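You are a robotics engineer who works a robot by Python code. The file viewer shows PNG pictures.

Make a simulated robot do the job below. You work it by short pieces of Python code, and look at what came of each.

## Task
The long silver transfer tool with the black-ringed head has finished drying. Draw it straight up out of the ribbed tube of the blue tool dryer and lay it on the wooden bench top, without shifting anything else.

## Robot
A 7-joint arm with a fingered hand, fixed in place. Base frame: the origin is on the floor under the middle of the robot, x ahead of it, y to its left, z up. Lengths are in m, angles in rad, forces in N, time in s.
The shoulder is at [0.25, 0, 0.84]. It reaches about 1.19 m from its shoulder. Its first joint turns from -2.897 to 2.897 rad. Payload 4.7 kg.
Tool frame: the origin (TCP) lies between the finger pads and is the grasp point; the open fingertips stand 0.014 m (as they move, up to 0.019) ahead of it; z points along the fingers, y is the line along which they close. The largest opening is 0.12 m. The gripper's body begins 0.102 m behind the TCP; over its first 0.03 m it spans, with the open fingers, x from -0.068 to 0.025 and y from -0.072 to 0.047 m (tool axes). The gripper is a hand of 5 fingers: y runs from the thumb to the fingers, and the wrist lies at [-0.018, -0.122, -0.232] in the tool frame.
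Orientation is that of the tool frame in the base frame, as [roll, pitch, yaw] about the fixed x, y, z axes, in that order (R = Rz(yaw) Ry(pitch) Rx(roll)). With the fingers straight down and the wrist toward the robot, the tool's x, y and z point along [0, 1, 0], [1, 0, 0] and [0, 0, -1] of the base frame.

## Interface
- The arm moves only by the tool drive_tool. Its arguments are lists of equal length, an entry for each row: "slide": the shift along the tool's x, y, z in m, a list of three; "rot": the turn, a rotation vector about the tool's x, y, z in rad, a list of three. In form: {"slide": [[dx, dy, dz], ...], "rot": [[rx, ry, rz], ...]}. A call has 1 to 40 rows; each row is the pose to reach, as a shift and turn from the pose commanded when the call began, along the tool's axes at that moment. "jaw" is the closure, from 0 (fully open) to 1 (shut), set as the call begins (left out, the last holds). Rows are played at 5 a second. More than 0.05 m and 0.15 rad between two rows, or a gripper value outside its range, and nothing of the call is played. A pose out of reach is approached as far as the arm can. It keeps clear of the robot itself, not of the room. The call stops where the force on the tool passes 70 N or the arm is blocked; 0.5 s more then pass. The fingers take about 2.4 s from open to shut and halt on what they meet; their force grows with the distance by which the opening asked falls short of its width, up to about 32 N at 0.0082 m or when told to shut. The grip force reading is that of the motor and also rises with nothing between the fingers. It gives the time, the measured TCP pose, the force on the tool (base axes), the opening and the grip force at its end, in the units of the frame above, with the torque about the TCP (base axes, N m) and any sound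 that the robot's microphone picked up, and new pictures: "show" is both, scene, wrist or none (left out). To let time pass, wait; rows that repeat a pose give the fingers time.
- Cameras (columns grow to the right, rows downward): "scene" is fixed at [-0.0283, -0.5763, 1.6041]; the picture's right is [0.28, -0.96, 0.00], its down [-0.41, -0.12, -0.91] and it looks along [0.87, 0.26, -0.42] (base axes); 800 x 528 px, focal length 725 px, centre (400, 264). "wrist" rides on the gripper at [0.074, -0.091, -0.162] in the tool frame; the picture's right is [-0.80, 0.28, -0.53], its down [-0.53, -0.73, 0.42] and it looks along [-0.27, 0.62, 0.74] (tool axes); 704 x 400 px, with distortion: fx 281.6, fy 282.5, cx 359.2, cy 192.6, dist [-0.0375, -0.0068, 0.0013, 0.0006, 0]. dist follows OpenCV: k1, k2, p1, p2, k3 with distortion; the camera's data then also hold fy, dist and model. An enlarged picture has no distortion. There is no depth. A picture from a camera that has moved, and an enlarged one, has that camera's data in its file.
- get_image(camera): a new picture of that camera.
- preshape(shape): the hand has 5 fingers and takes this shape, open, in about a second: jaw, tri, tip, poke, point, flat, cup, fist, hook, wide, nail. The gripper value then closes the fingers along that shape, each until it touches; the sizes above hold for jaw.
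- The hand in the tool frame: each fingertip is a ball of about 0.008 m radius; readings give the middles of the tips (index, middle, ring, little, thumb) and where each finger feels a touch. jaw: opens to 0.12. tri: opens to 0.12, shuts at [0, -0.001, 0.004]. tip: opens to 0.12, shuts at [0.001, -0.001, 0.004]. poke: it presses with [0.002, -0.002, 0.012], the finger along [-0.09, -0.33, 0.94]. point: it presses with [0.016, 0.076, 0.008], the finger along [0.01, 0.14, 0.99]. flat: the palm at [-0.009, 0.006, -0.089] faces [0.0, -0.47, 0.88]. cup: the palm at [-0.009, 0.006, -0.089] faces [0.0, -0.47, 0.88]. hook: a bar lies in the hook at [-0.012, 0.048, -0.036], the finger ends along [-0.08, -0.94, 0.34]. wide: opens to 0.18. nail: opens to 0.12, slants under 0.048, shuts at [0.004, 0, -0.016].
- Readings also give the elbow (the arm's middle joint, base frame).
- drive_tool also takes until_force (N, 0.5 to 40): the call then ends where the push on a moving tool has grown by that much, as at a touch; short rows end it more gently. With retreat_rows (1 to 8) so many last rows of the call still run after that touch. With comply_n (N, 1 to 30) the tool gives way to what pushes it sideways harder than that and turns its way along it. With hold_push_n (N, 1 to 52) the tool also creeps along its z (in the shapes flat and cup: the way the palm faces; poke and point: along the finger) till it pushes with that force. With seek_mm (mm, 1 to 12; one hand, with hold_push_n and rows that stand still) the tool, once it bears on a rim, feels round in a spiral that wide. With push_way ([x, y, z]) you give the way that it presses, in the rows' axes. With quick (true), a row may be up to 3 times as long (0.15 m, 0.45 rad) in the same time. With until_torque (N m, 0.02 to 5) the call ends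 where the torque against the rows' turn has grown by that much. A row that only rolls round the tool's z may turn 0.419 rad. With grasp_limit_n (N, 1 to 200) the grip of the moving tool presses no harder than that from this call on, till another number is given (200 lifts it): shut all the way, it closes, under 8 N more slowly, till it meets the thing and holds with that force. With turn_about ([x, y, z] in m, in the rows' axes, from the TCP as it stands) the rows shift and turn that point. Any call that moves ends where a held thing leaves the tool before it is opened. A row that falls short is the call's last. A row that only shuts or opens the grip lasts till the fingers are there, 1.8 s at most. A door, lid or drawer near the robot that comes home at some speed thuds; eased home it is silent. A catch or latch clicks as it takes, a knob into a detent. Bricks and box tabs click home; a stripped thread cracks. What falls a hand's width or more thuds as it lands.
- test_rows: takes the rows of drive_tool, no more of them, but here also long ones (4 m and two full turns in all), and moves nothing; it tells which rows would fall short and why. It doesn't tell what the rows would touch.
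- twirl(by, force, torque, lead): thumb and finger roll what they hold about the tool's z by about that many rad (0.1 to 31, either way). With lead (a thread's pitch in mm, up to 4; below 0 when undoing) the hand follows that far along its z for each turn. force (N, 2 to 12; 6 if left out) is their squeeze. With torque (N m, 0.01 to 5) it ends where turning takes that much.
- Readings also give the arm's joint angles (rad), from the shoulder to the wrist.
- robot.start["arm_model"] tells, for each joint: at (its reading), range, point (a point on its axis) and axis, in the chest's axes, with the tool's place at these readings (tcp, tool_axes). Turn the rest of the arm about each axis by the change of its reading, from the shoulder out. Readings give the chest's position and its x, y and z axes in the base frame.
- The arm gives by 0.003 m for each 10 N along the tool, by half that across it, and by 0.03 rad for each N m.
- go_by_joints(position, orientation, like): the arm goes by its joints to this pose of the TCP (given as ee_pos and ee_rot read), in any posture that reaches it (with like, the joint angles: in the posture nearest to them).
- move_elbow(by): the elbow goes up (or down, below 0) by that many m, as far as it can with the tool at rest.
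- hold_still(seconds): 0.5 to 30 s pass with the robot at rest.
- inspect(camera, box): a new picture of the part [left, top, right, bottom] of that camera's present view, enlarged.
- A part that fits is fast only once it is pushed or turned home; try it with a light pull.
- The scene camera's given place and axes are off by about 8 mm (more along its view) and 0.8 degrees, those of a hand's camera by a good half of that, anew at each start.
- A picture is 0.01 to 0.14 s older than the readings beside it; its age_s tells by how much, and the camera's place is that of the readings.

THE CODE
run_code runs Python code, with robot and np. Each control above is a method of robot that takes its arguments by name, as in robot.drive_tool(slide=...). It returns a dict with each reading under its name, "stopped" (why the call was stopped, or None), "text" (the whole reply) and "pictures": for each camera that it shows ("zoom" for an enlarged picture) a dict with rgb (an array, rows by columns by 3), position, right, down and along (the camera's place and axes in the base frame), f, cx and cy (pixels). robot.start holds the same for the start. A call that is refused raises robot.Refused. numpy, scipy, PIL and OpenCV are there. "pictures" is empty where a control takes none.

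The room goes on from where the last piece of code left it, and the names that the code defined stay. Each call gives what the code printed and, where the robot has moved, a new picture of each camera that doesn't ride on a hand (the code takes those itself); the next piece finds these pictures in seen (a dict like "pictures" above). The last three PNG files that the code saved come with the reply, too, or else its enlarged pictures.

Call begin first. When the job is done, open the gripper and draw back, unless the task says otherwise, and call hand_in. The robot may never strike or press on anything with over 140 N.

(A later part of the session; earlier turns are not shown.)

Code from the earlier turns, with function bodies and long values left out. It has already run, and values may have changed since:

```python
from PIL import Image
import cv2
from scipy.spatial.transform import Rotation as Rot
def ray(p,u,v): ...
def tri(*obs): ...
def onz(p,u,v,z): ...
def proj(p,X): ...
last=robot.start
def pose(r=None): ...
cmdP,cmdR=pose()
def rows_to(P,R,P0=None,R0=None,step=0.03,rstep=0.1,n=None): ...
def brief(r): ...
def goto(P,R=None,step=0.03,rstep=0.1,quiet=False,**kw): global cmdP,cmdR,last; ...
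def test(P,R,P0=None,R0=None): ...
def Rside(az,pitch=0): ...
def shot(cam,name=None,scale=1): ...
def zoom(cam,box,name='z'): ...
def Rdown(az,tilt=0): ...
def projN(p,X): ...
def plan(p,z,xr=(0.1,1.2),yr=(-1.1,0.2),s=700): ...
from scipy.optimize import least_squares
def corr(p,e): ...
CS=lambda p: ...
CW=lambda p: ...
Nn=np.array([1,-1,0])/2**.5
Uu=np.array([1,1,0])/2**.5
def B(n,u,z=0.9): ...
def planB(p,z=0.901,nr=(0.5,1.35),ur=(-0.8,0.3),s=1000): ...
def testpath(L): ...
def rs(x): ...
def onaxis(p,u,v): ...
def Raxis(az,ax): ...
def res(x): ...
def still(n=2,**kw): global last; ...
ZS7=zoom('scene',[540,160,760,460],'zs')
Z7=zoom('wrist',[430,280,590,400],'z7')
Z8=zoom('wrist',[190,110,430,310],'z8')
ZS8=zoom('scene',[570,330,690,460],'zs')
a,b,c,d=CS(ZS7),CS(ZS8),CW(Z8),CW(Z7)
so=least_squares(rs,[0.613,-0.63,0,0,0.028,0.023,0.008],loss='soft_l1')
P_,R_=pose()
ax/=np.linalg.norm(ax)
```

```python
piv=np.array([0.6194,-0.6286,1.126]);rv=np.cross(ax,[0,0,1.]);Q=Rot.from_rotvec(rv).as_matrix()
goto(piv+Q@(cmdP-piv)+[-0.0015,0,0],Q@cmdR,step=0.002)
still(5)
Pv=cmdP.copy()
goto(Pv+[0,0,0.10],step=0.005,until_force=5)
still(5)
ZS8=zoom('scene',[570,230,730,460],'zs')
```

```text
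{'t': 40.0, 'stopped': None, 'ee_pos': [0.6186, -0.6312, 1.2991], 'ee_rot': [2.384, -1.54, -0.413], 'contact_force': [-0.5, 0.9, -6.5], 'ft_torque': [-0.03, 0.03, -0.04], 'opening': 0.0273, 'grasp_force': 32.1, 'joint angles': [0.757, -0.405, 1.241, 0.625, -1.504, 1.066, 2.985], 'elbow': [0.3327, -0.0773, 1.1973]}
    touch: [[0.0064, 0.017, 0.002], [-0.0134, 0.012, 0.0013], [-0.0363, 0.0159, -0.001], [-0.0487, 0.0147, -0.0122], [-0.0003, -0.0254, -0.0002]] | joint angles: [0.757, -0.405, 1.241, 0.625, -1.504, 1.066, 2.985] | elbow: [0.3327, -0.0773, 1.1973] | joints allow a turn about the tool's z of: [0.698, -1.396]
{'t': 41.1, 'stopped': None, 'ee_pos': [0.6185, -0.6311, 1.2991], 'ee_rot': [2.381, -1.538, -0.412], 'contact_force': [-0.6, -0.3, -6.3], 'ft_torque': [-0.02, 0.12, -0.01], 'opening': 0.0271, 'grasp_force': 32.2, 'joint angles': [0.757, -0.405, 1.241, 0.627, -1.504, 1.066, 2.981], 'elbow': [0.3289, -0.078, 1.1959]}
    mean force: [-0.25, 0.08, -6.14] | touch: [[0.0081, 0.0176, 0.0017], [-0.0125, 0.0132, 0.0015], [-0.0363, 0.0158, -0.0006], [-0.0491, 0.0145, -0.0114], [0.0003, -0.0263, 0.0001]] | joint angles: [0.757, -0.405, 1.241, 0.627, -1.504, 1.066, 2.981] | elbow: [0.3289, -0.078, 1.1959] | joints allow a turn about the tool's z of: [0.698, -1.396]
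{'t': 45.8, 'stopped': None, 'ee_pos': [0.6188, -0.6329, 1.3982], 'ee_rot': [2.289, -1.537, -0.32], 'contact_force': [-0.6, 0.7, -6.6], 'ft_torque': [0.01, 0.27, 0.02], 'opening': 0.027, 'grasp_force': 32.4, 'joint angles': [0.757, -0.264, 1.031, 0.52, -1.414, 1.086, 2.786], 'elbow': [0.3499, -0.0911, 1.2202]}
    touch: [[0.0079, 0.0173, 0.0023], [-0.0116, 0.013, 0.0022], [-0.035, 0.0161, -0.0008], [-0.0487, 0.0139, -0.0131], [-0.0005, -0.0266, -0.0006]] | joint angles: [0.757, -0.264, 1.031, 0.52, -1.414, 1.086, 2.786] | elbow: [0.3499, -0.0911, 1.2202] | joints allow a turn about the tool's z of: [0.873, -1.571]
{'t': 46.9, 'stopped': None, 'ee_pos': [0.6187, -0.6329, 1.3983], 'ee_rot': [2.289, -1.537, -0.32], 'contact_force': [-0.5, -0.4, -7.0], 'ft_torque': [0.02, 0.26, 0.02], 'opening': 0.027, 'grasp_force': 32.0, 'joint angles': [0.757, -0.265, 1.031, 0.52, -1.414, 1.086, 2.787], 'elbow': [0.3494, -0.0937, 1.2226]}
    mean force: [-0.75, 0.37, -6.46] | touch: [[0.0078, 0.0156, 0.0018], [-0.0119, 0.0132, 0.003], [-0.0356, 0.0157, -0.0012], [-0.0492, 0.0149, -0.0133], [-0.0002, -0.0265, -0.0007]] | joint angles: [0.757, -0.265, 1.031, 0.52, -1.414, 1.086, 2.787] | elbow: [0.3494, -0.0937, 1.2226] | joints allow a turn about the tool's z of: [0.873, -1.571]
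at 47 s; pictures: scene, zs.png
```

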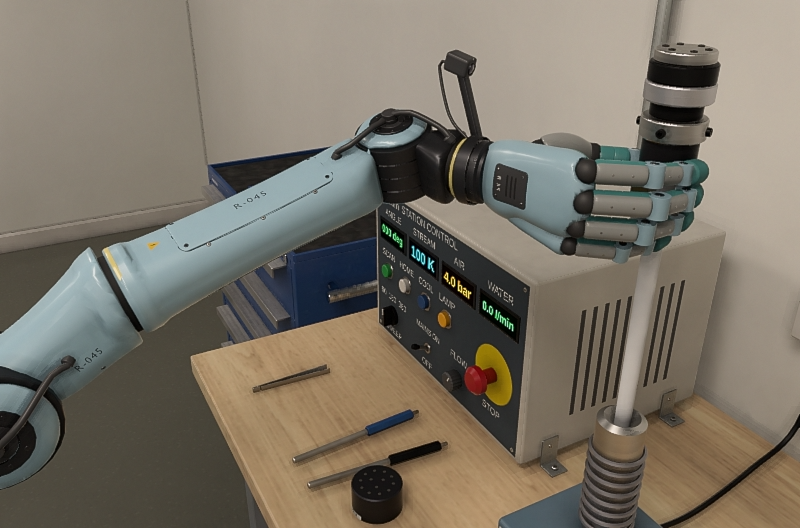

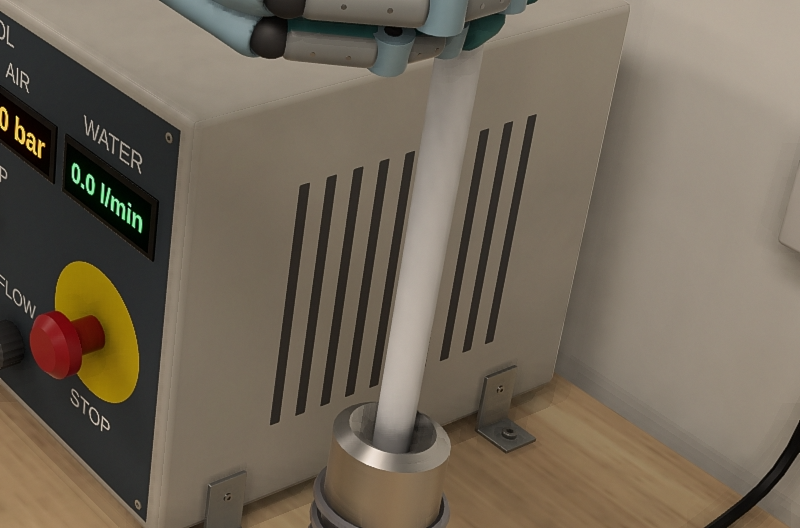

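```python
goto(cmdP+[-0.003,0.0015,0.002],step=0.002,quiet=True)
goto(cmdP+[0,0,0.06],step=0.005,until_force=5,quiet=True)
still(5)
ZS8=zoom('scene',[570,230,730,460],'zs')
```

```text
{'t': 52.3, 'stopped': None, 'ee_pos': [0.614, -0.6293, 1.4608], 'ee_rot': [2.139, -1.537, -0.172], 'contact_force': [-0.4, -0.4, -5.7], 'ft_torque': [-0.06, 0.0, -0.05], 'opening': 0.0277, 'grasp_force': 31.8, 'joint angles': [0.759, -0.162, 0.88, 0.447, -1.356, 1.105, 2.655], 'elbow': [0.3622, -0.1071, 1.237]}
    mean force: [0.03, -0.07, -6.26] | touch: [[0.0077, 0.0157, 0.0018], [-0.0136, 0.012, 0.0024], [-0.0331, 0.0132, -0.0021], [-0.0498, 0.0128, -0.0126], [0.0, -0.0253, -0.001]] | joint angles: [0.759, -0.162, 0.88, 0.447, -1.356, 1.105, 2.655] | elbow: [0.3622, -0.1071, 1.237] | joints allow a turn about the tool's z of: [1.047, -1.571]
at 52 s; pictures: scene, zs.png
```

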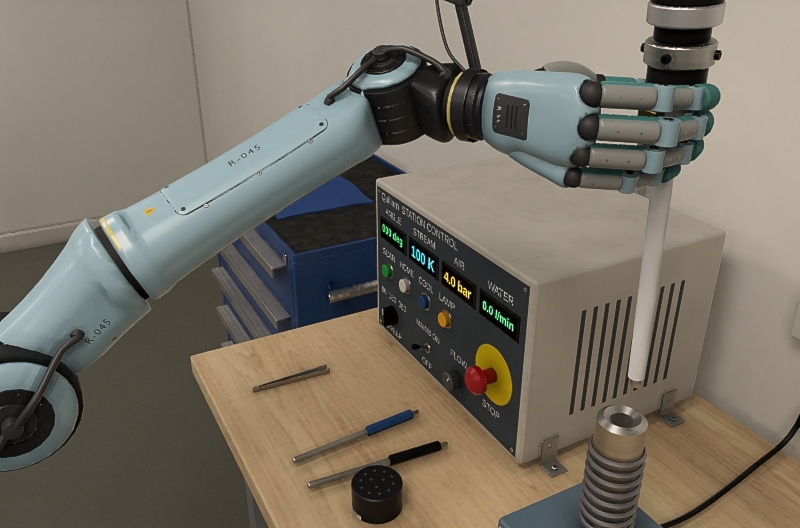

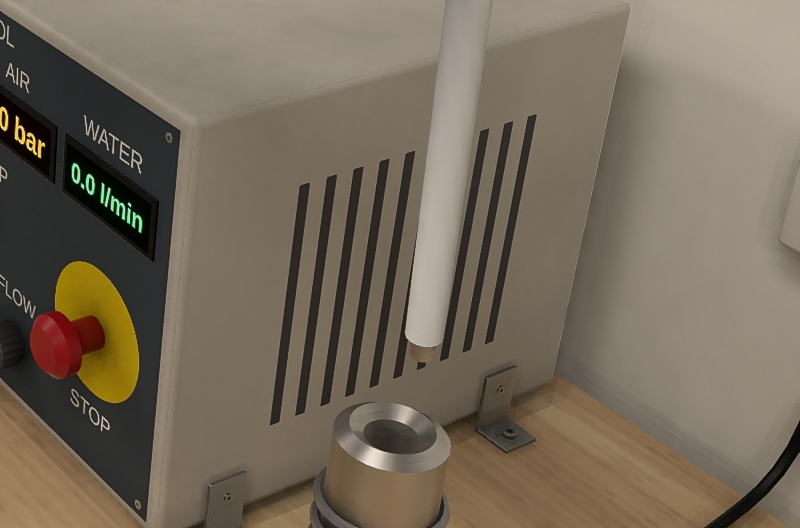

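```python
W9=shot('wrist','w',2)
Z9=zoom('wrist',[400,260,600,400],'z9')
Z9b=zoom('wrist',[190,110,430,310],'z9b')
print(last['fingertips'])
```

```text
[[0.0067, 0.0209, 0.0047], [-0.0132, 0.0179, 0.0045], [-0.0322, 0.0187, -0.0002], [-0.0509, 0.0179, -0.0141], [0.0012, -0.0301, 0.0033]]
at 52 s; pictures: w.png, z9.png, z9b.png
```

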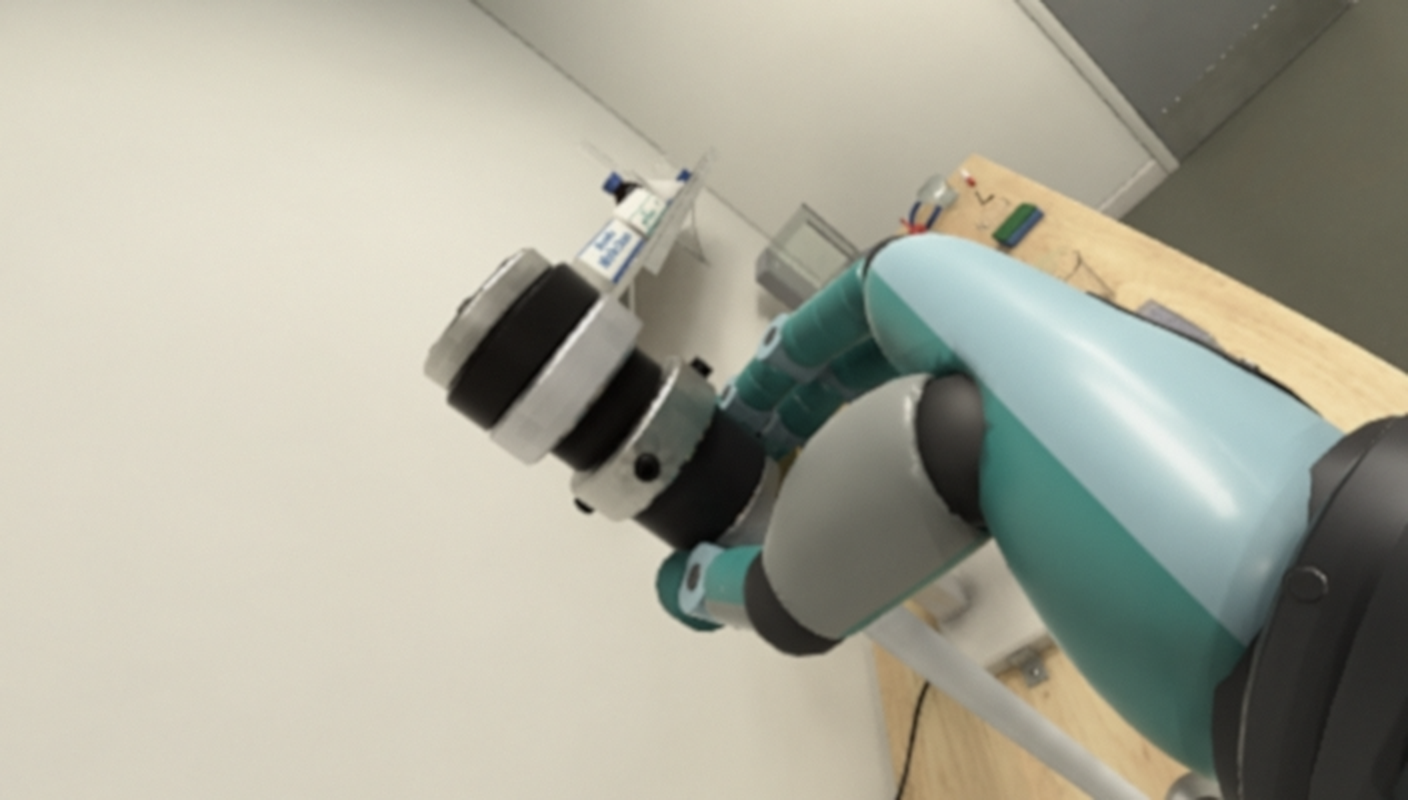

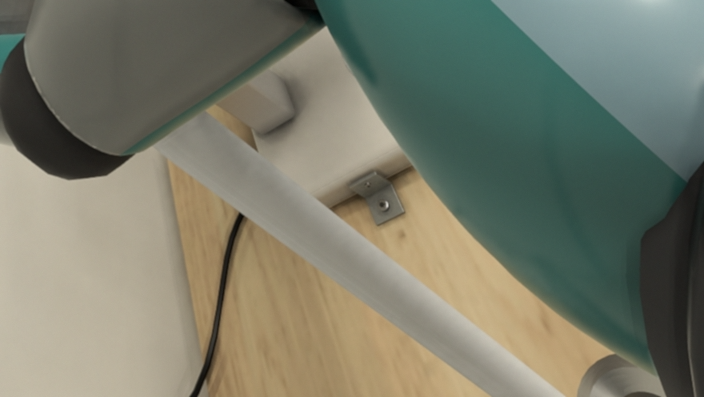

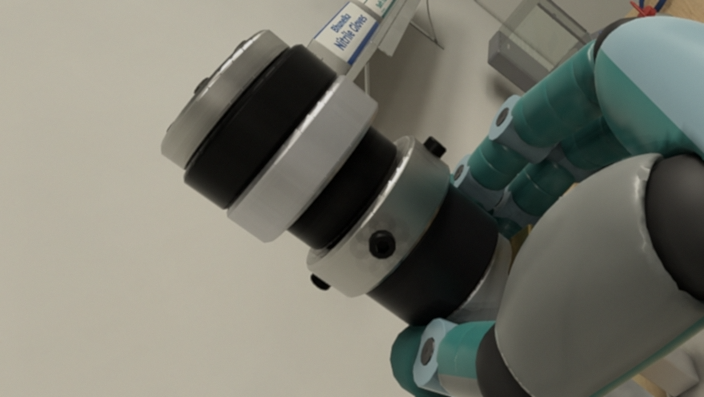

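```python
s9=CS(seen['scene']);b,c,d=CS(ZS8),CW(Z9b),CW(Z9)
sil=[(s9,647,12,0),(s9,725,14,0),(b,441,20,2),(b,490,20,2),(b,409,320,2),(b,448,320,2),
(c,320,58,0),(c,205,198,0),(c,362,90,0),(c,250,233,0),(c,478,208,1),(c,392,312,1),(d,260,153,2),(d,228,202,2),(d,520,360,2),(d,480,388,2)]
so=least_squares(rs,[0.613,-0.63,0,0,0.028,0.023,0.008],loss='soft_l1');print(so.x.round(4),so.fun.round(1))
P_,R_=pose()
AX=np.array([so.x[2],so.x[3],1]);AX/=np.linalg.norm(AX);C0=np.array([so.x[0],so.x[1],1.3])
axT=R_.T@AX;cT=R_.T@(C0-P_);cT-=axT*cT[0]/axT[0];print(axT,cT)
print(onaxis(b,421,369),onaxis(b,423,352),P_, onaxis(c,275,32))
```

```text
[ 0.6254 -0.6305 -0.0704  0.0335  0.0284  0.0231  0.0086] [ 0.2  0.6  1.4 -0.1 -0.8 -0.1 -0.5 -0.7  0.2  0.1 -0.3  0.3  0.5  0.1
 -0.3 -0.2]
[ 0.99387201  0.08026184 -0.07600305] [ 0.         -0.00167222 -0.00384662]
(np.float64(1.1534), np.float64(0.0)) (np.float64(1.163), np.float64(0.0001)) [ 0.614  -0.6293  1.4608] (np.float64(1.5612), np.float64(0.0252))
at 52 s; pictures: none, as the robot has not moved
```

```python
goto(cmdP+[0,0,0.025],step=0.008,quiet=True)
goto(B(0.72,-0.13,1.48),step=0.012)
still(5)
def Rlay(axT,az_head=45,tilt=3.0,roll=0):
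    # world: head direction
    a=np.radians(az_head);t=np.radians(tilt);h=np.array([np.cos(a)*np.cos(t),np.sin(a)*np.cos(t),np.sin(t)])
    dn=np.array([0,0,-1.]);dn-=h*(dn@h);dn/=np.linalg.norm(dn);Wd=np.c_[h,np.cross(dn,h),dn]
    zt=np.array([0,0,1.]);zt-=axT*(zt@axT);zt/=np.linalg.norm(zt);Tl=np.c_[axT,np.cross(zt,axT),zt]
    return Wd@Rot.from_rotvec([np.radians(roll),0,0]).as_matrix()@Tl.T
RL=Rlay(axT);print(RL.round(3))
PL=B(0.70,-0.17,1.25)
rv=Rot.from_matrix(cmdR.T@RL).as_rotvec();print(np.degrees(np.linalg.norm(rv)))
nuz=lambda X:np.array([X@Nn,X@Uu,X[2]]).round(3)
for f in np.linspace(0,1,9):
    R=cmdR@Rot.from_rotvec(rv*f).as_matrix();P=cmdP+(PL-cmdP)*f
    print(round(f,2),'tip',nuz(P+R@(cT-0.31*axT)),'top',nuz(P+R@(cT+0.1*axT)),'wrist',nuz(P+R@[-0.018,-0.122,-0.232]),'g',(R.T@[0,0,-1]).round(2))
testpath([(cmdP+(PL-cmdP)*f,cmdR@Rot.from_rotvec(rv*f).as_matrix()) for f in np.linspace(0.1,1,10)]+[(B(0.76,-0.205,1.05),RL),(B(0.785,-0.205,0.925),RL)])
```

```text
{'t': 57.7, 'stopped': None, 'ee_pos': [0.4143, -0.5995, 1.4816], 'ee_rot': [2.278, -1.536, -0.307], 'contact_force': [0.1, 0.9, -6.1], 'ft_torque': [-0.03, -0.02, 0.01], 'opening': 0.0274, 'grasp_force': 32.3, 'joint angles': [1.065, -0.572, 1.009, 0.71, -1.155, 0.843, 2.52], 'elbow': [0.2533, -0.0058, 1.2466]}
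    touch: [[0.0071, 0.0159, 0.0019], [-0.0123, 0.0114, 0.0014], [-0.0323, 0.0132, -0.0017], [-0.0497, 0.0141, -0.0126], [-0.0009, -0.0251, -0.0023]] | joint angles: [1.065, -0.572, 1.009, 0.71, -1.155, 0.843, 2.52] | elbow: [0.2533, -0.0058, 1.2466] | joints allow a turn about the tool's z of: [1.571, -1.047]
{'t': 58.8, 'stopped': None, 'ee_pos': [0.4143, -0.5995, 1.4814], 'ee_rot': [2.278, -1.536, -0.307], 'contact_force': [-0.6, 0.5, -5.3], 'ft_torque': [-0.04, 0.02, 0.02], 'opening': 0.0274, 'grasp_force': 31.4, 'joint angles': [1.065, -0.572, 1.009, 0.709, -1.155, 0.845, 2.52], 'elbow': [0.2533, -0.0058, 1.2466]}
    mean force: [0.01, -0.02, -6.05] | touch: [[0.0067, 0.0162, 0.0023], [-0.0122, 0.0118, 0.002], [-0.0317, 0.0131, -0.0017], [-0.0502, 0.0133, -0.0131], [-0.0013, -0.0251, -0.0009]] | joint angles: [1.065, -0.572, 1.009, 0.709, -1.155, 0.845, 2.52] | elbow: [0.2533, -0.0058, 1.2466] | joints allow a turn about the tool's z of: [1.571, -1.047]
[[ 0.648  0.762 -0.017]
 [ 0.762 -0.648 -0.017]
 [-0.024 -0.002 -1.   ]]
135.55335632049037
0.0 tip [ 0.739 -0.118  1.171] top [ 0.71 -0.13  1.58] wrist [0.55  0.07  1.463] g [-1.   -0.03  0.02]
0.12 tip [ 0.682 -0.165  1.145] top [ 0.725 -0.122  1.55 ] wrist [0.511 0.027 1.446] g [-0.97 -0.2   0.16]
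0.25 tip [ 0.635 -0.221  1.134] top [ 0.736 -0.112  1.516] wrist [ 0.482 -0.019  1.439] g [-0.89 -0.34  0.32]
0.38 tip [ 0.602 -0.28   1.138] top [ 0.743 -0.1    1.478] wrist [ 0.467 -0.066  1.441] g [-0.76 -0.42  0.49]
0.5 tip [ 0.587 -0.339  1.152] top [ 0.745 -0.088  1.436] wrist [ 0.465 -0.109  1.45 ] g [-0.61 -0.45  0.65]
0.62 tip [ 0.591 -0.391  1.174] top [ 0.741 -0.078  1.392] wrist [ 0.477 -0.146  1.462] g [-0.44 -0.41  0.8 ]
0.75 tip [ 0.612 -0.435  1.198] top [ 0.731 -0.072  1.347] wrist [ 0.502 -0.173  1.474] g [-0.27 -0.32  0.91]
0.88 tip [ 0.649 -0.465  1.221] top [ 0.717 -0.069  1.302] wrist [ 0.537 -0.189  1.482] g [-0.11 -0.18  0.98]
1.0 tip [ 0.698 -0.48   1.238] top [ 0.698 -0.07   1.259] wrist [ 0.58  -0.192  1.483] g [0.02 0.   1.  ]
every row is in reach
at 59 s; pictures: scene
```

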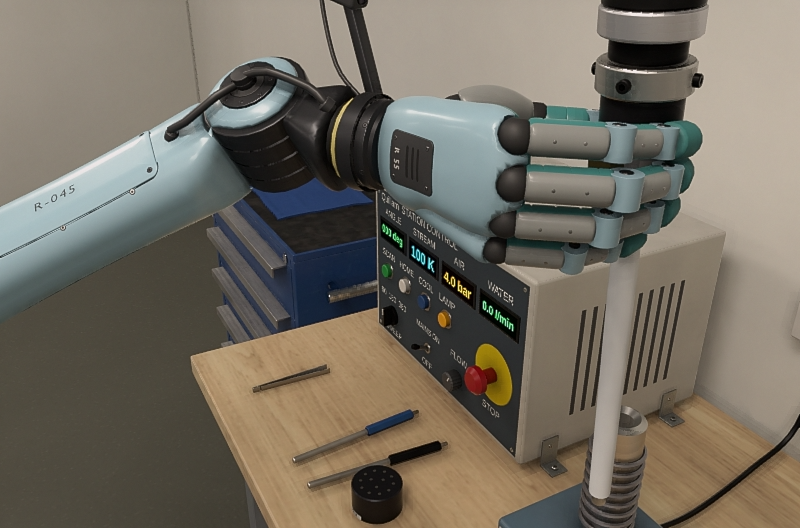

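```python
PA,RA=cmdP.copy(),cmdR.copy();rvA=rv.copy()
PL=B(0.72,-0.18,1.15)
def along(f):return PA+(PL-PA)*f,RA@Rot.from_rotvec(rvA*f).as_matrix()
def wrench(n=6):
    rr=[robot.hold_still(seconds=0.5) for _ in range(n)]
    F=np.mean([r['contact_force'] for r in rr],0);Tq=np.mean([r['ft_torque'] for r in rr],0);P,R=pose(rr[-1])
    f,t=R.T@F,R.T@Tq;print('F tool',f.round(2),'T tool',t.round(3),'com perp',(np.cross(f,t)/(f@f)).round(4),rr[-1]['opening'],rr[-1].get('touch'))
goto(*along(0.35),step=0.01,rstep=0.04,until_force=8)
wrench()
W10=shot('wrist','w',2)
```

```text
{'t': 64.0, 'stopped': None, 'ee_pos': [0.4045, -0.6125, 1.366], 'ee_rot': [2.407, -0.912, 0.117], 'contact_force': [-0.2, 0.3, -5.8], 'ft_torque': [-0.07, 0.02, -0.02], 'opening': 0.0269, 'grasp_force': 31.5, 'joint angles': [1.456, -0.541, 0.74, 1.173, 0.461, 0.349, 0.466], 'elbow': [0.2473, 0.0334, 1.2795]}
    touch: [[0.0063, 0.0159, 0.0027], [-0.0132, 0.012, 0.0021], [-0.0319, 0.0131, -0.0018], [-0.0498, 0.0128, -0.0117], [-0.0016, -0.0262, -0.0016]] | joint angles: [1.456, -0.541, 0.74, 1.173, 0.461, 0.349, 0.466] | elbow: [0.2473, 0.0334, 1.2795] | joints allow a turn about the tool's z of: [0.0, 0.0]
F tool [-5.24 -2.42  2.81] T tool [-0.038  0.038 -0.046] com perp [ 0.0002 -0.0084 -0.007 ] 0.0269 [[0.007, 0.0158, 0.0017], [-0.0129, 0.0113, 0.0015], [-0.0317, 0.0123, -0.0021], [-0.051, 0.0128, -0.012], [-0.0001, -0.0265, -0.0023]]
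at 67 s; pictures: scene, w.png
```

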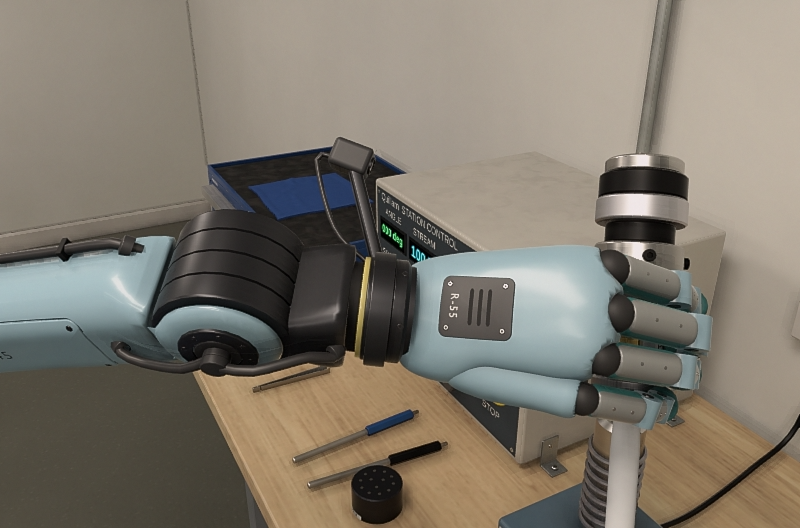

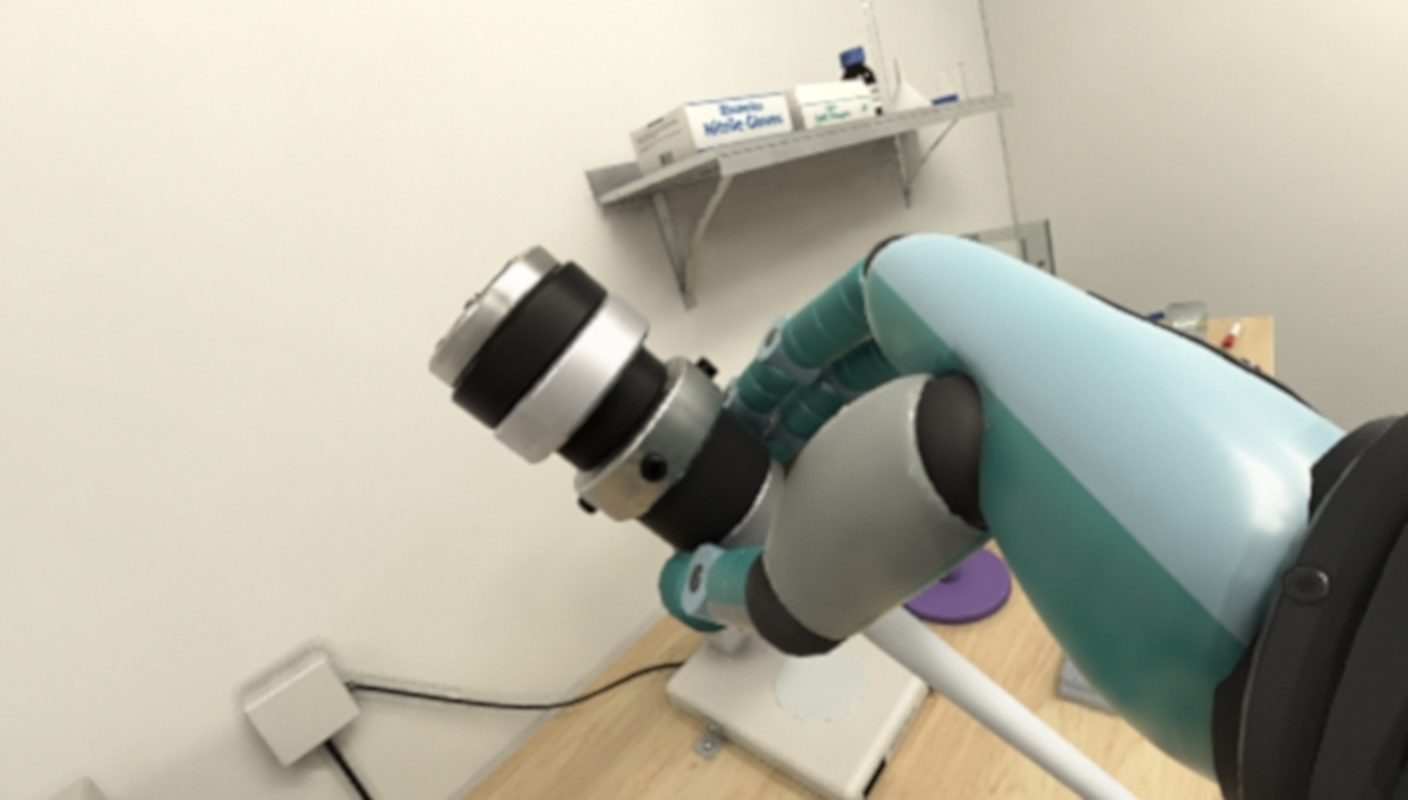

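```python
testpath([along(f) for f in np.linspace(0.4,1,10)]+[(B(0.76,-0.205,1.05),RL),(B(0.785,-0.205,0.925),RL)])
goto(*along(0.68),step=0.01,rstep=0.04,until_force=8)
if not last['stopped']: goto(*along(1),step=0.01,rstep=0.04,until_force=8)
wrench()
W11=shot('wrist','w',2)
Z11=zoom('wrist',[190,110,430,310],'z11');Z11b=zoom('wrist',[400,260,600,400],'z11b')
```

```text
every row is in reach

{'t': 72.2, 'stopped': None, 'ee_pos': [0.3918, -0.6226, 1.2563], 'ee_rot': [2.717, -0.379, 0.441], 'contact_force': [0.2, -0.3, -6.1], 'ft_torque': [-0.04, -0.03, -0.01], 'opening': 0.0267, 'grasp_force': 31.7, 'joint angles': [1.604, -0.38, 0.829, 0.913, 0.764, 0.937, -0.431], 'elbow': [0.2497, -0.054, 1.2692]}
    touch: [[0.0069, 0.0164, 0.0023], [-0.0133, 0.012, 0.002], [-0.0323, 0.0126, -0.0014], [-0.0503, 0.0124, -0.012], [-0.0017, -0.0262, -0.0027]] | joint angles: [1.604, -0.38, 0.829, 0.913, 0.764, 0.937, -0.431] | elbow: [0.2497, -0.054, 1.2692] | joints allow a turn about the tool's z of: [2.094, -1.745]
{'t': 77.0, 'stopped': None, 'ee_pos': [0.3811, -0.6365, 1.1501], 'ee_rot': [-3.139, 0.018, 0.864], 'contact_force': [0.2, 0.6, -5.3], 'ft_torque': [-0.04, 0.0, 0.01], 'opening': 0.0267, 'grasp_force': 32.3, 'joint angles': [1.518, -0.101, 0.719, 0.759, 0.457, 1.306, -0.838], 'elbow': [0.26, -0.1503, 1.2566]}
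    touch: [[0.0072, 0.0161, 0.0018], [-0.0126, 0.0122, 0.0018], [-0.0316, 0.0123, -0.0016], [-0.0496, 0.0127, -0.012], [-0.0011, -0.025, -0.0041]] | joint angles: [1.518, -0.101, 0.719, 0.759, 0.457, 1.306, -0.838] | elbow: [0.26, -0.1503, 1.2566] | joints allow a turn about the tool's z of: [2.443, -1.047]
F tool [ 0.01 -0.09  5.88] T tool [-0.025 -0.016  0.004] com perp [ 0.0027 -0.0042 -0.0001] 0.0267 [[0.0065, 0.0164, 0.0018], [-0.0128, 0.0113, 0.0024], [-0.0324, 0.0119, -0.0023], [-0.0503, 0.0127, -0.0126], [-0.0011, -0.0258, -0.0035]]
at 80 s; pictures: scene, w.png, z11.png, z11b.png
```

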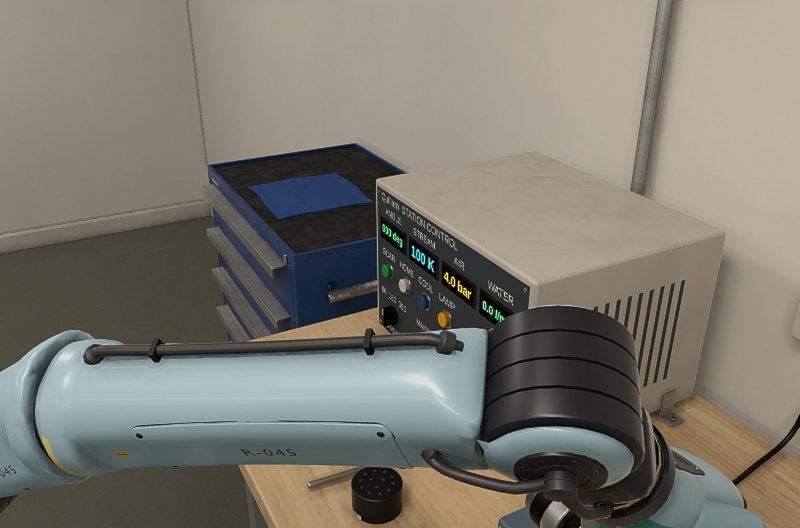

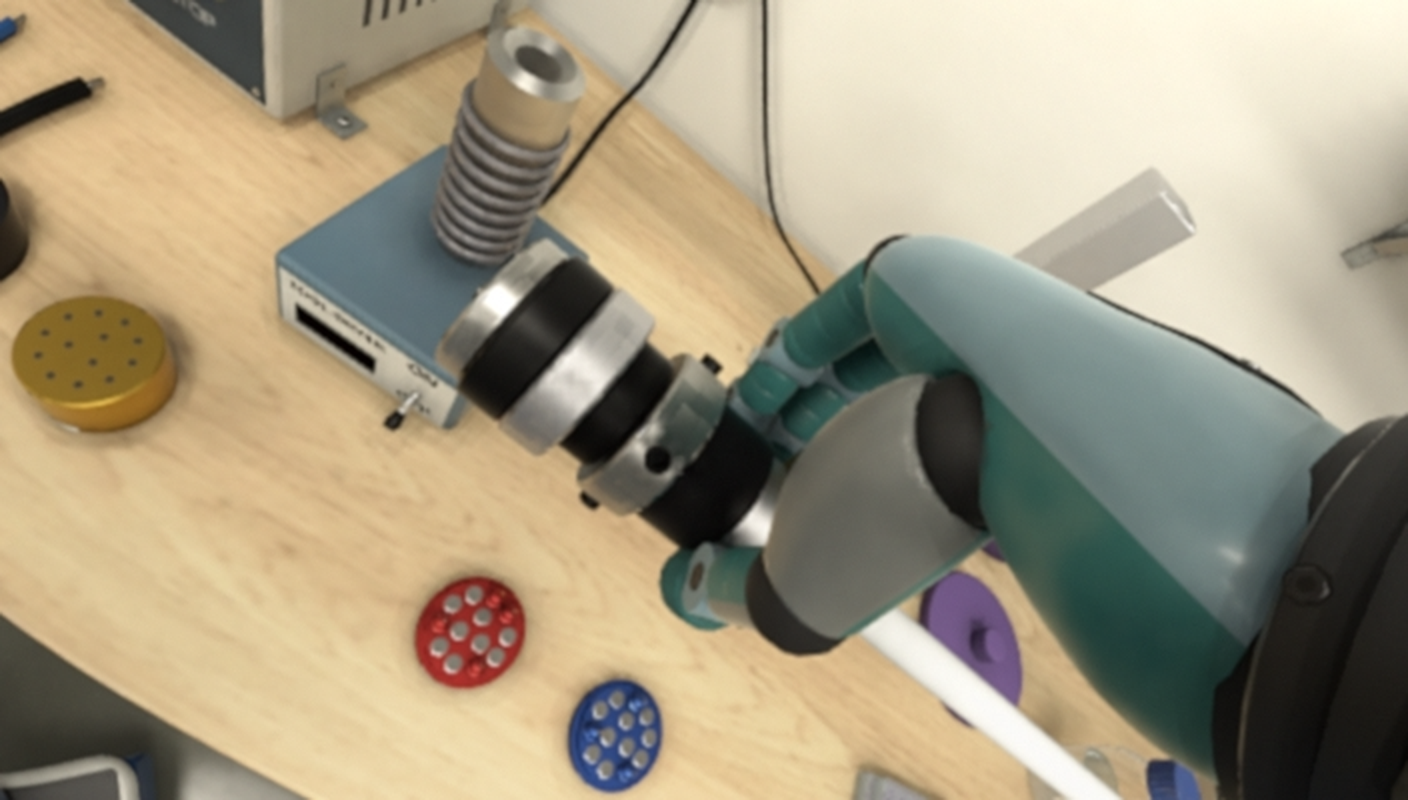

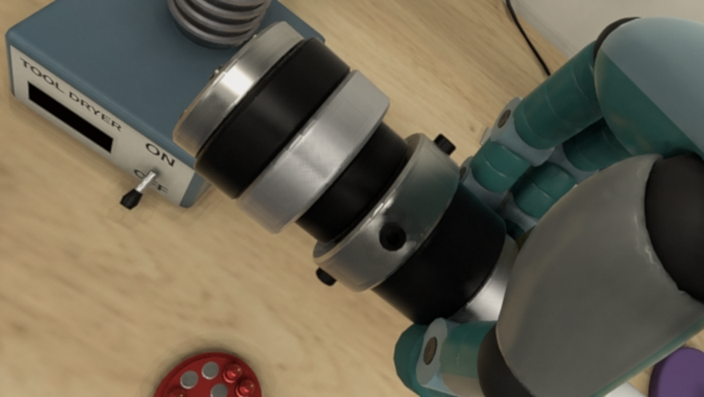

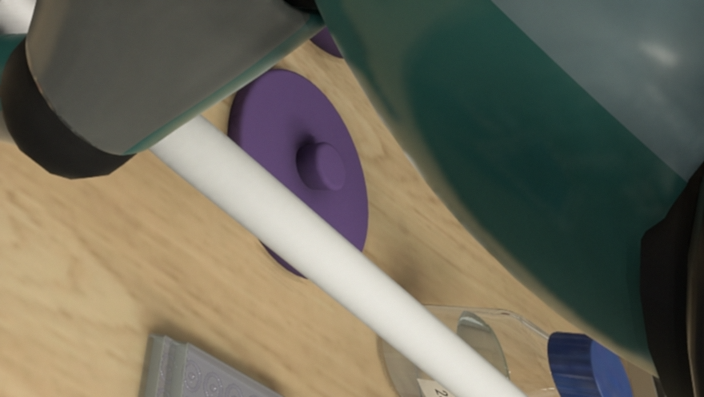

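```python
def edges(p,guess,nrm,half=14):
    g=p['rgb'].astype('f4');out=[]
    for u,v in guess:
        t=np.arange(-half,half,0.25);pr=0
        for s in range(-4,5):
            uu=u+t*nrm[0]-s*nrm[1];vv=v+t*nrm[1]+s*nrm[0]
            pr=pr+cv2.remap(g,uu[None].astype('f4'),vv[None].astype('f4'),cv2.INTER_LINEAR)[0]
        dd=np.linalg.norm(pr[8:]-pr[:-8],axis=1);i=dd.argmax()+4;out.append((u+t[i]*nrm[0],v+t[i]*nrm[1]))
    return out
def fitT(obs,P,R):
    def f(x):
        c=P+R@np.array([0,x[0],x[1]]);a=R@np.array([1,x[2],x[3]]);a/=np.linalg.norm(a);r=[]
        for p,u,v,rad in obs:
            o,d=ray(p,u,v);n=np.cross(a,d);n/=np.linalg.norm(n);r.append((abs((c-o)@n)-rad)/(0.0003 if rad>0.01 else 0.0001))
        return np.array(r)
    s=least_squares(f,[-0.002,-0.004,0.08,-0.07]);print(s.x.round(4),s.fun.round(1));return s.x
nr=np.array([0.62,-0.78])
c,d=CW(Z9b),CW(Z9)
obs=[(c,*q,0.0284) for q in edges(c,[(320,58),(205,198),(362,90),(250,233)],nr,6)]+[(c,*q,0.0231) for q in edges(c,[(392,312)],nr,6)]+[(d,*q,0.0086) for q in edges(d,[(260,153),(228,202),(520,360),(480,388),(400,263),(370,306)],nr,8)]
fitT(obs,P_,R_)
c,d=CW(Z11),CW(Z11b);P11,R11=pose()
obs=[(c,*q,0.0284) for q in edges(c,[(334,53),(217,187),(375,86),(260,224)],nr,6)]+[(c,*q,0.0231) for q in edges(c,[(395,308)],nr,6)]+[(d,*q,0.0086) for q in edges(d,[(260,163),(220,207),(490,365),(440,385),(400,288),(360,320)],nr,8)]
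x11=fitT(obs,P11,R11)
```

```text
[-0.0011 -0.0029  0.0781 -0.0814] [-2.7 -3.   1.   0.9  1.5  3.3  3.6 -2.5 -1.8  0.4 -0.8]
[ 0.0008 -0.0066  0.1275 -0.073 ] [ -4.5   0.2  -0.5   4.    3.4   2.2  -3.6  -2.4   9.7  -0.5 -11. ]
at 80 s; pictures: none, as the robot has not moved
```

```python
def rodpts(p,c0,c1,n=10):
    out=[];c0=np.array(c0,float);c1=np.array(c1,float);dr=(c1-c0)/np.linalg.norm(c1-c0);nn=np.array([dr[1],-dr[0]])
    g=p['rgb'].astype('f4')
    for f in np.linspace(0,1,n):
        m=c0+(c1-c0)*f
        for sg in (1,-1):
            t=np.arange(0,45,0.25);pr=cv2.remap(g,(m[0]+sg*t*nn[0])[None].astype('f4'),(m[1]+sg*t*nn[1])[None].astype('f4'),cv2.INTER_LINEAR)[0]
            dd=np.linalg.norm(pr[8:]-pr[:-8],axis=1);i=np.argmax(dd>max(12,0.8*dd.max()));i=i+np.argmax(dd[i:i+10])+4;out.append(tuple(m+sg*t[i]*nn))
    return out
rp=rodpts(Z11b,(200,153),(455,365))
im=Z11b['rgb'].copy()
for q in rp: cv2.circle(im,(int(q[0]),int(q[1])),2,(255,0,0),-1)
Image.fromarray(im).save('a.png')
hp=edges(c,[(332,52),(217,187),(372,84),(260,224)],nr,6)+edges(c,[(395,306)],nr,6)
im=Z11['rgb'].copy()
for q in hp: cv2.circle(im,(int(q[0]),int(q[1])),2,(255,0,0),-1)
Image.fromarray(im).save('b.png')
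obs=[(c,*q,0.0284) for q in hp[:4]]+[(c,*hp[4],0.0231)]+[(d,*q,0.0086) for q in rp]
x11=fitT(obs,P11,R11)
```

```text
[-0.0009 -0.0114  0.1449 -0.0619] [-12.7   4.8  -8.4   7.9   5.8  30.    0.2  -5.9  -1.   -5.4  -4.3  -5.
   0.2  -5.2  -2.5  -4.  -11.3  -5.  -14.2  -2.9 -11.1  -5.5 -14.2  -1.8
  34.4]
at 80 s; pictures: a.png, b.png
```

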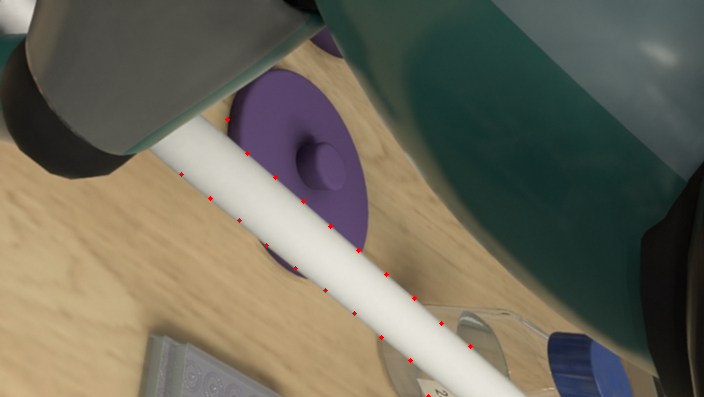

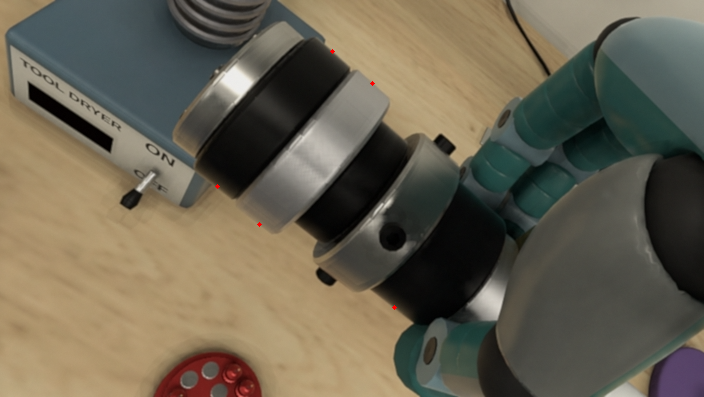

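```python
obs=[(c,*q,0.0284) for q in hp[:4]]+[(c,*hp[4],0.0231)]+[(d,*q,0.0086) for q in rp[1:-1]]
def fit2(obs,P,R):
    def f(x):
        c=P+R@np.array([0,x[0],x[1]]);a=R@np.array([1,x[2],x[3]]);a/=np.linalg.norm(a);r=[]
        for p,u,v,rad in obs:
            o,d=ray(p,u,v);n=np.cross(a,d);n/=np.linalg.norm(n);r.append((abs((c-o)@n)-(rad if rad>0.01 else x[4]))/(0.0003 if rad>0.01 else 0.0002))
        r+=[(x[0]+0.002)/0.001,(x[1]+0.003)/0.002,(x[4]-0.0086)/0.0002]
        return np.array(r)
    s=least_squares(f,[-0.002,-0.004,0.08,-0.07,0.0086]);print(s.x.round(4),s.fun.round(1));return s.x
x11=fit2(obs,P11,R11)
```

```text
[ 0.0005 -0.0064  0.1159 -0.0833  0.0084] [-3.  -2.6  0.9  1.5  1.9 -0.3  2.3 -0.1  1.9 -1.   1.4  2.3  0.5  1.8
  0.5 -1.8 -0.9 -2.4 -0.5  0.2 -2.8 -0.3 -1.6  2.5 -1.7 -0.9]
at 80 s; pictures: none, as the robot has not moved
```

```python
axT=np.array([1,0.113,-0.08]);axT/=np.linalg.norm(axT);cT=np.array([0,-0.001,-0.005])
RL=Rlay(axT,45,4.0)
goto(B(0.76,-0.195,1.05),RL,step=0.012,until_force=5,quiet=True)
if not last['stopped']: goto(B(0.785,-0.20,0.975),RL,step=0.008,until_force=4)
still(3)
W12=shot('wrist','w',2)
P_,R_=pose()
im=cv2.resize(W12['rgb'],None,fx=2,fy=2,interpolation=cv2.INTER_CUBIC)
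for s in np.arange(-0.31,0.101,0.01):
    X=P_+R_@(cT+s*axT);X2=X.copy();X2[2]=0.903
    for Y,col in ((X,(255,0,0)),(X2,(0,0,255))):
        q=proj(CW(W12),Y)*2;cv2.circle(im,(int(q[0]),int(q[1])),3,col,-1)
Image.fromarray(im).save('w.png')
print(nuz(P_+R_@(cT-0.31*axT)),nuz(P_+R_@(cT+0.1*axT)))
```

```text
{'t': 88.6, 'stopped': None, 'ee_pos': [0.4127, -0.6975, 0.9735], 'ee_rot': [3.14, 0.015, 0.894], 'contact_force': [1.1, -0.2, -6.4], 'ft_torque': [-0.05, 0.05, 0.02], 'opening': 0.0258, 'grasp_force': 31.9, 'joint angles': [1.478, -0.054, 0.913, 0.822, 0.518, 1.033, -0.979], 'elbow': [0.2666, -0.1954, 1.2087]}
    touch: [[0.0072, 0.0158, 0.0016], [-0.011, 0.012, 0.0019], [-0.0322, 0.0135, -0.0013], [-0.0504, 0.0131, -0.0131], [-0.0029, -0.0253, -0.0035]] | joint angles: [1.478, -0.054, 0.913, 0.822, 0.518, 1.033, -0.979] | elbow: [0.2666, -0.1954, 1.2087] | joints allow a turn about the tool's z of: [2.793, -1.396]
{'t': 89.4, 'stopped': None, 'ee_pos': [0.4127, -0.6976, 0.9734], 'ee_rot': [3.14, 0.015, 0.894], 'contact_force': [-0.8, -0.5, -5.3], 'ft_torque': [-0.04, -0.03, -0.03], 'opening': 0.0259, 'grasp_force': 31.8, 'joint angles': [1.478, -0.054, 0.913, 0.822, 0.518, 1.033, -0.979], 'elbow': [0.2666, -0.1954, 1.2087]}
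    mean force: [0.08, -0.45, -5.94] | touch: [[0.0074, 0.0157, 0.0016], [-0.0127, 0.0124, 0.0018], [-0.033, 0.0126, -0.002], [-0.0494, 0.0132, -0.0132], [-0.0017, -0.0246, -0.004]] | joint angles: [1.478, -0.054, 0.913, 0.822, 0.518, 1.033, -0.979] | elbow: [0.2666, -0.1954, 1.2087] | joints allow a turn about the tool's z of: [2.793, -1.396]
[ 0.783 -0.511  0.958] [ 0.784 -0.102  0.985]
at 89 s; pictures: scene, w.png
```

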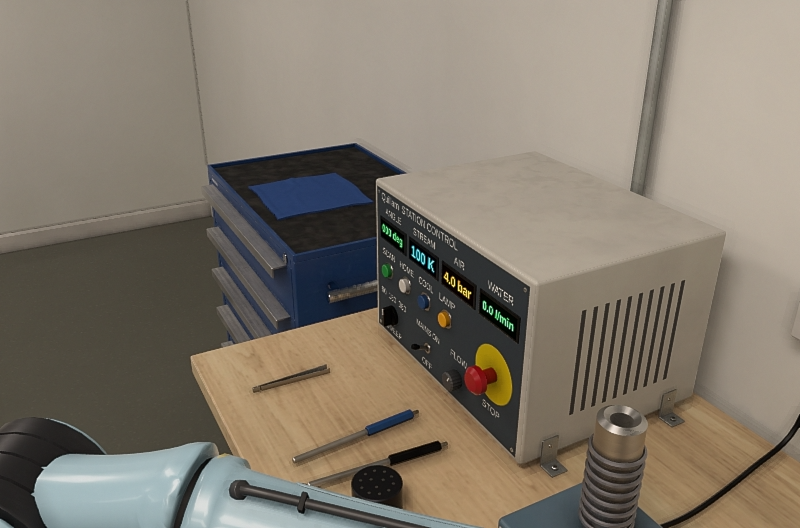

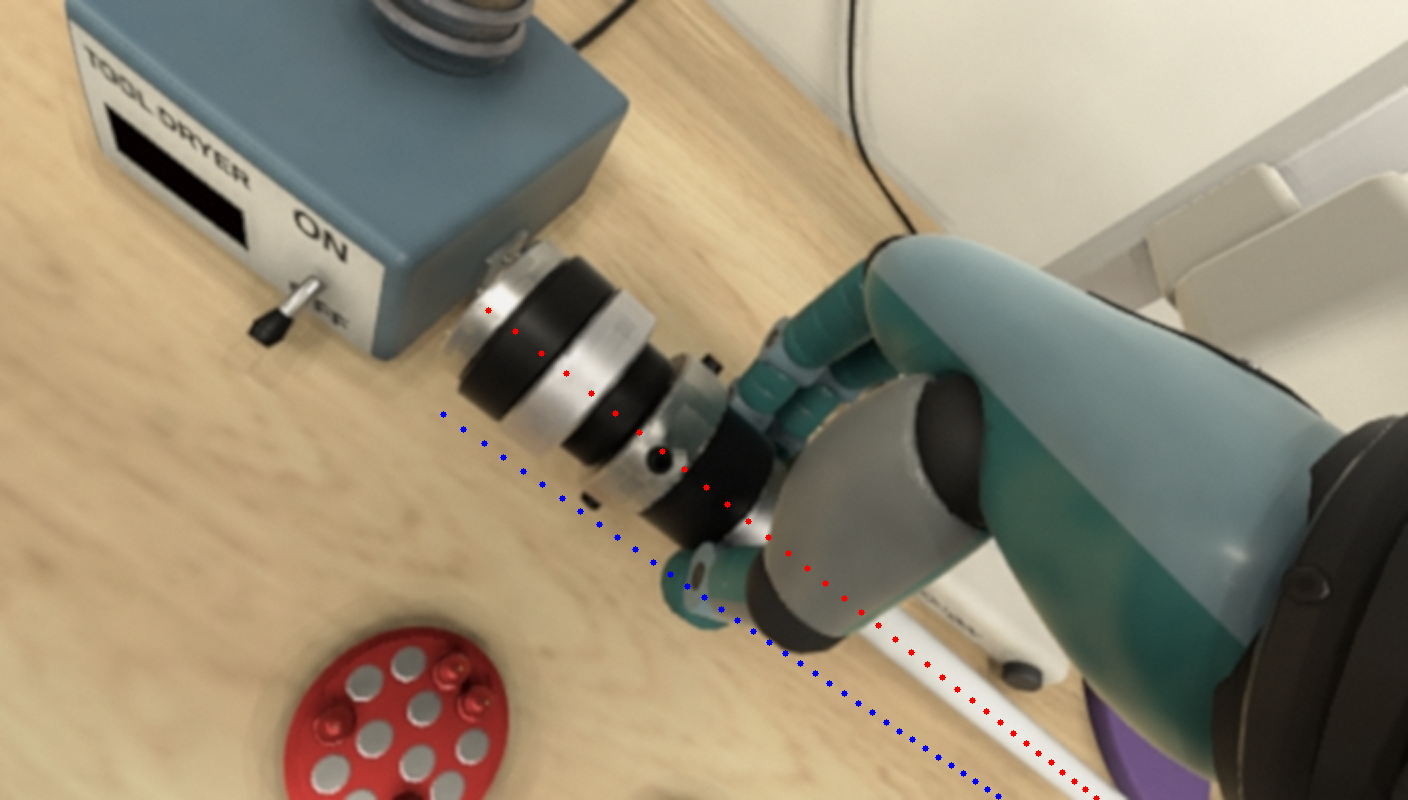

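```python
goto(B(0.788,-0.205,0.945),step=0.005,until_force=2.5,quiet=True)
def probe(dz):
    global last
    goto(cmdP+[0,0,-dz],step=0.001,until_force=6,quiet=True);st=last['stopped']
    last=robot.drive_tool(slide=[[0,0,0]]*4,rot=[[0,0,0]]*4)
    mf=[l for l in last['text'].split('\n') if l.startswith('mean force')][0]
    F=np.array(eval(mf.split(':')[1]));P,R=pose()
    print(round(cmdP[2],4),last['ee_pos'][2],F,(R.T@np.array(last['ft_torque'])).round(2),st);return F
for i in range(14):
    F=probe(0.002)
    if F[2]>-3: break
print(last['text'])
W13=shot('wrist','w',2)
```

```text
0.943 0.944 [-0.31 -0.08 -6.01] [-0.04 -0.02  0.  ] None
0.941 0.9416 [ 0.2  -0.02 -6.13] [-0.03 -0.02 -0.02] None
0.939 0.9386 [-0.06 -0.09 -6.29] [ 0.01 -0.01 -0.01] None
0.937 0.9362 [-0.14  0.08 -6.16] [-0.05 -0.01 -0.02] None
0.935 0.9343 [ 0.15  0.04 -5.86] [-0.03 -0.05  0.01] None
0.933 0.9325 [-0.21 -0.06 -5.75] [-0.01 -0.02  0.01] None
0.931 0.9305 [-0.05 -0.13 -5.85] [-0.03 -0.07 -0.03] None
0.929 0.9287 [ 0.23 -0.09 -5.96] [ 0.01  0.   -0.03] None
0.927 0.9274 [ 0.26  0.15 -6.16] [-0.05  0.    0.  ] None
0.925 0.9236 [-0.11  0.07 -6.52] [-0.03 -0.03 -0.01] None
0.923 0.9221 [-0.13  0.28 -6.1 ] [-0.05 -0.03 -0.02] None
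0.921 0.9209 [ 0.11 -0.33 -5.74] [ 0.03 -0.12 -0.  ] None
0.919 0.9184 [ 0.02  0.29 -5.68] [ 0.02 -0.16 -0.02] None
0.917 0.918 [-0.09  0.27 -4.87] [ 0.   -0.22  0.01] None
t: 117.1
ee_pos: [0.4114, -0.7024, 0.918]
ee_rot: [-3.141, 0.008, 0.893]
contact_force: [-0.2, 0.0, -5.9]
mean force: [-0.09, 0.27, -4.87]
ft_torque: [-0.17, 0.14, -0.01]
opening: 0.0255
grasp_force: 31.9
shape: jaw
fingertips: [[0.0071, 0.0213, 0.0049], [-0.0124, 0.0171, 0.004], [-0.0331, 0.016, 0.0003], [-0.0516, 0.0159, -0.0143], [0.0002, -0.0283, 0.0033]]
touch: [[0.0072, 0.0159, 0.0017], [-0.0123, 0.0112, 0.0019], [-0.0316, 0.012, -0.0021], [-0.0498, 0.0122, -0.0118], [-0.0006, -0.0266, -0.0039]]
joint angles: [1.484, -0.049, 0.969, 0.857, 0.552, 0.958, -1.04]
elbow: [0.2667, -0.2068, 1.1972]
joints allow a turn about the tool's z of: [2.967, -1.571]
chest position: [0.2505, 0.0001, 0.8403]
chest axes: [[1.0, 0.0, -0.0002], [0.0, 1.0, 0.0003], [0.0002, -0.0003, 1.0]]
at 117 s; pictures: scene, w.png
```

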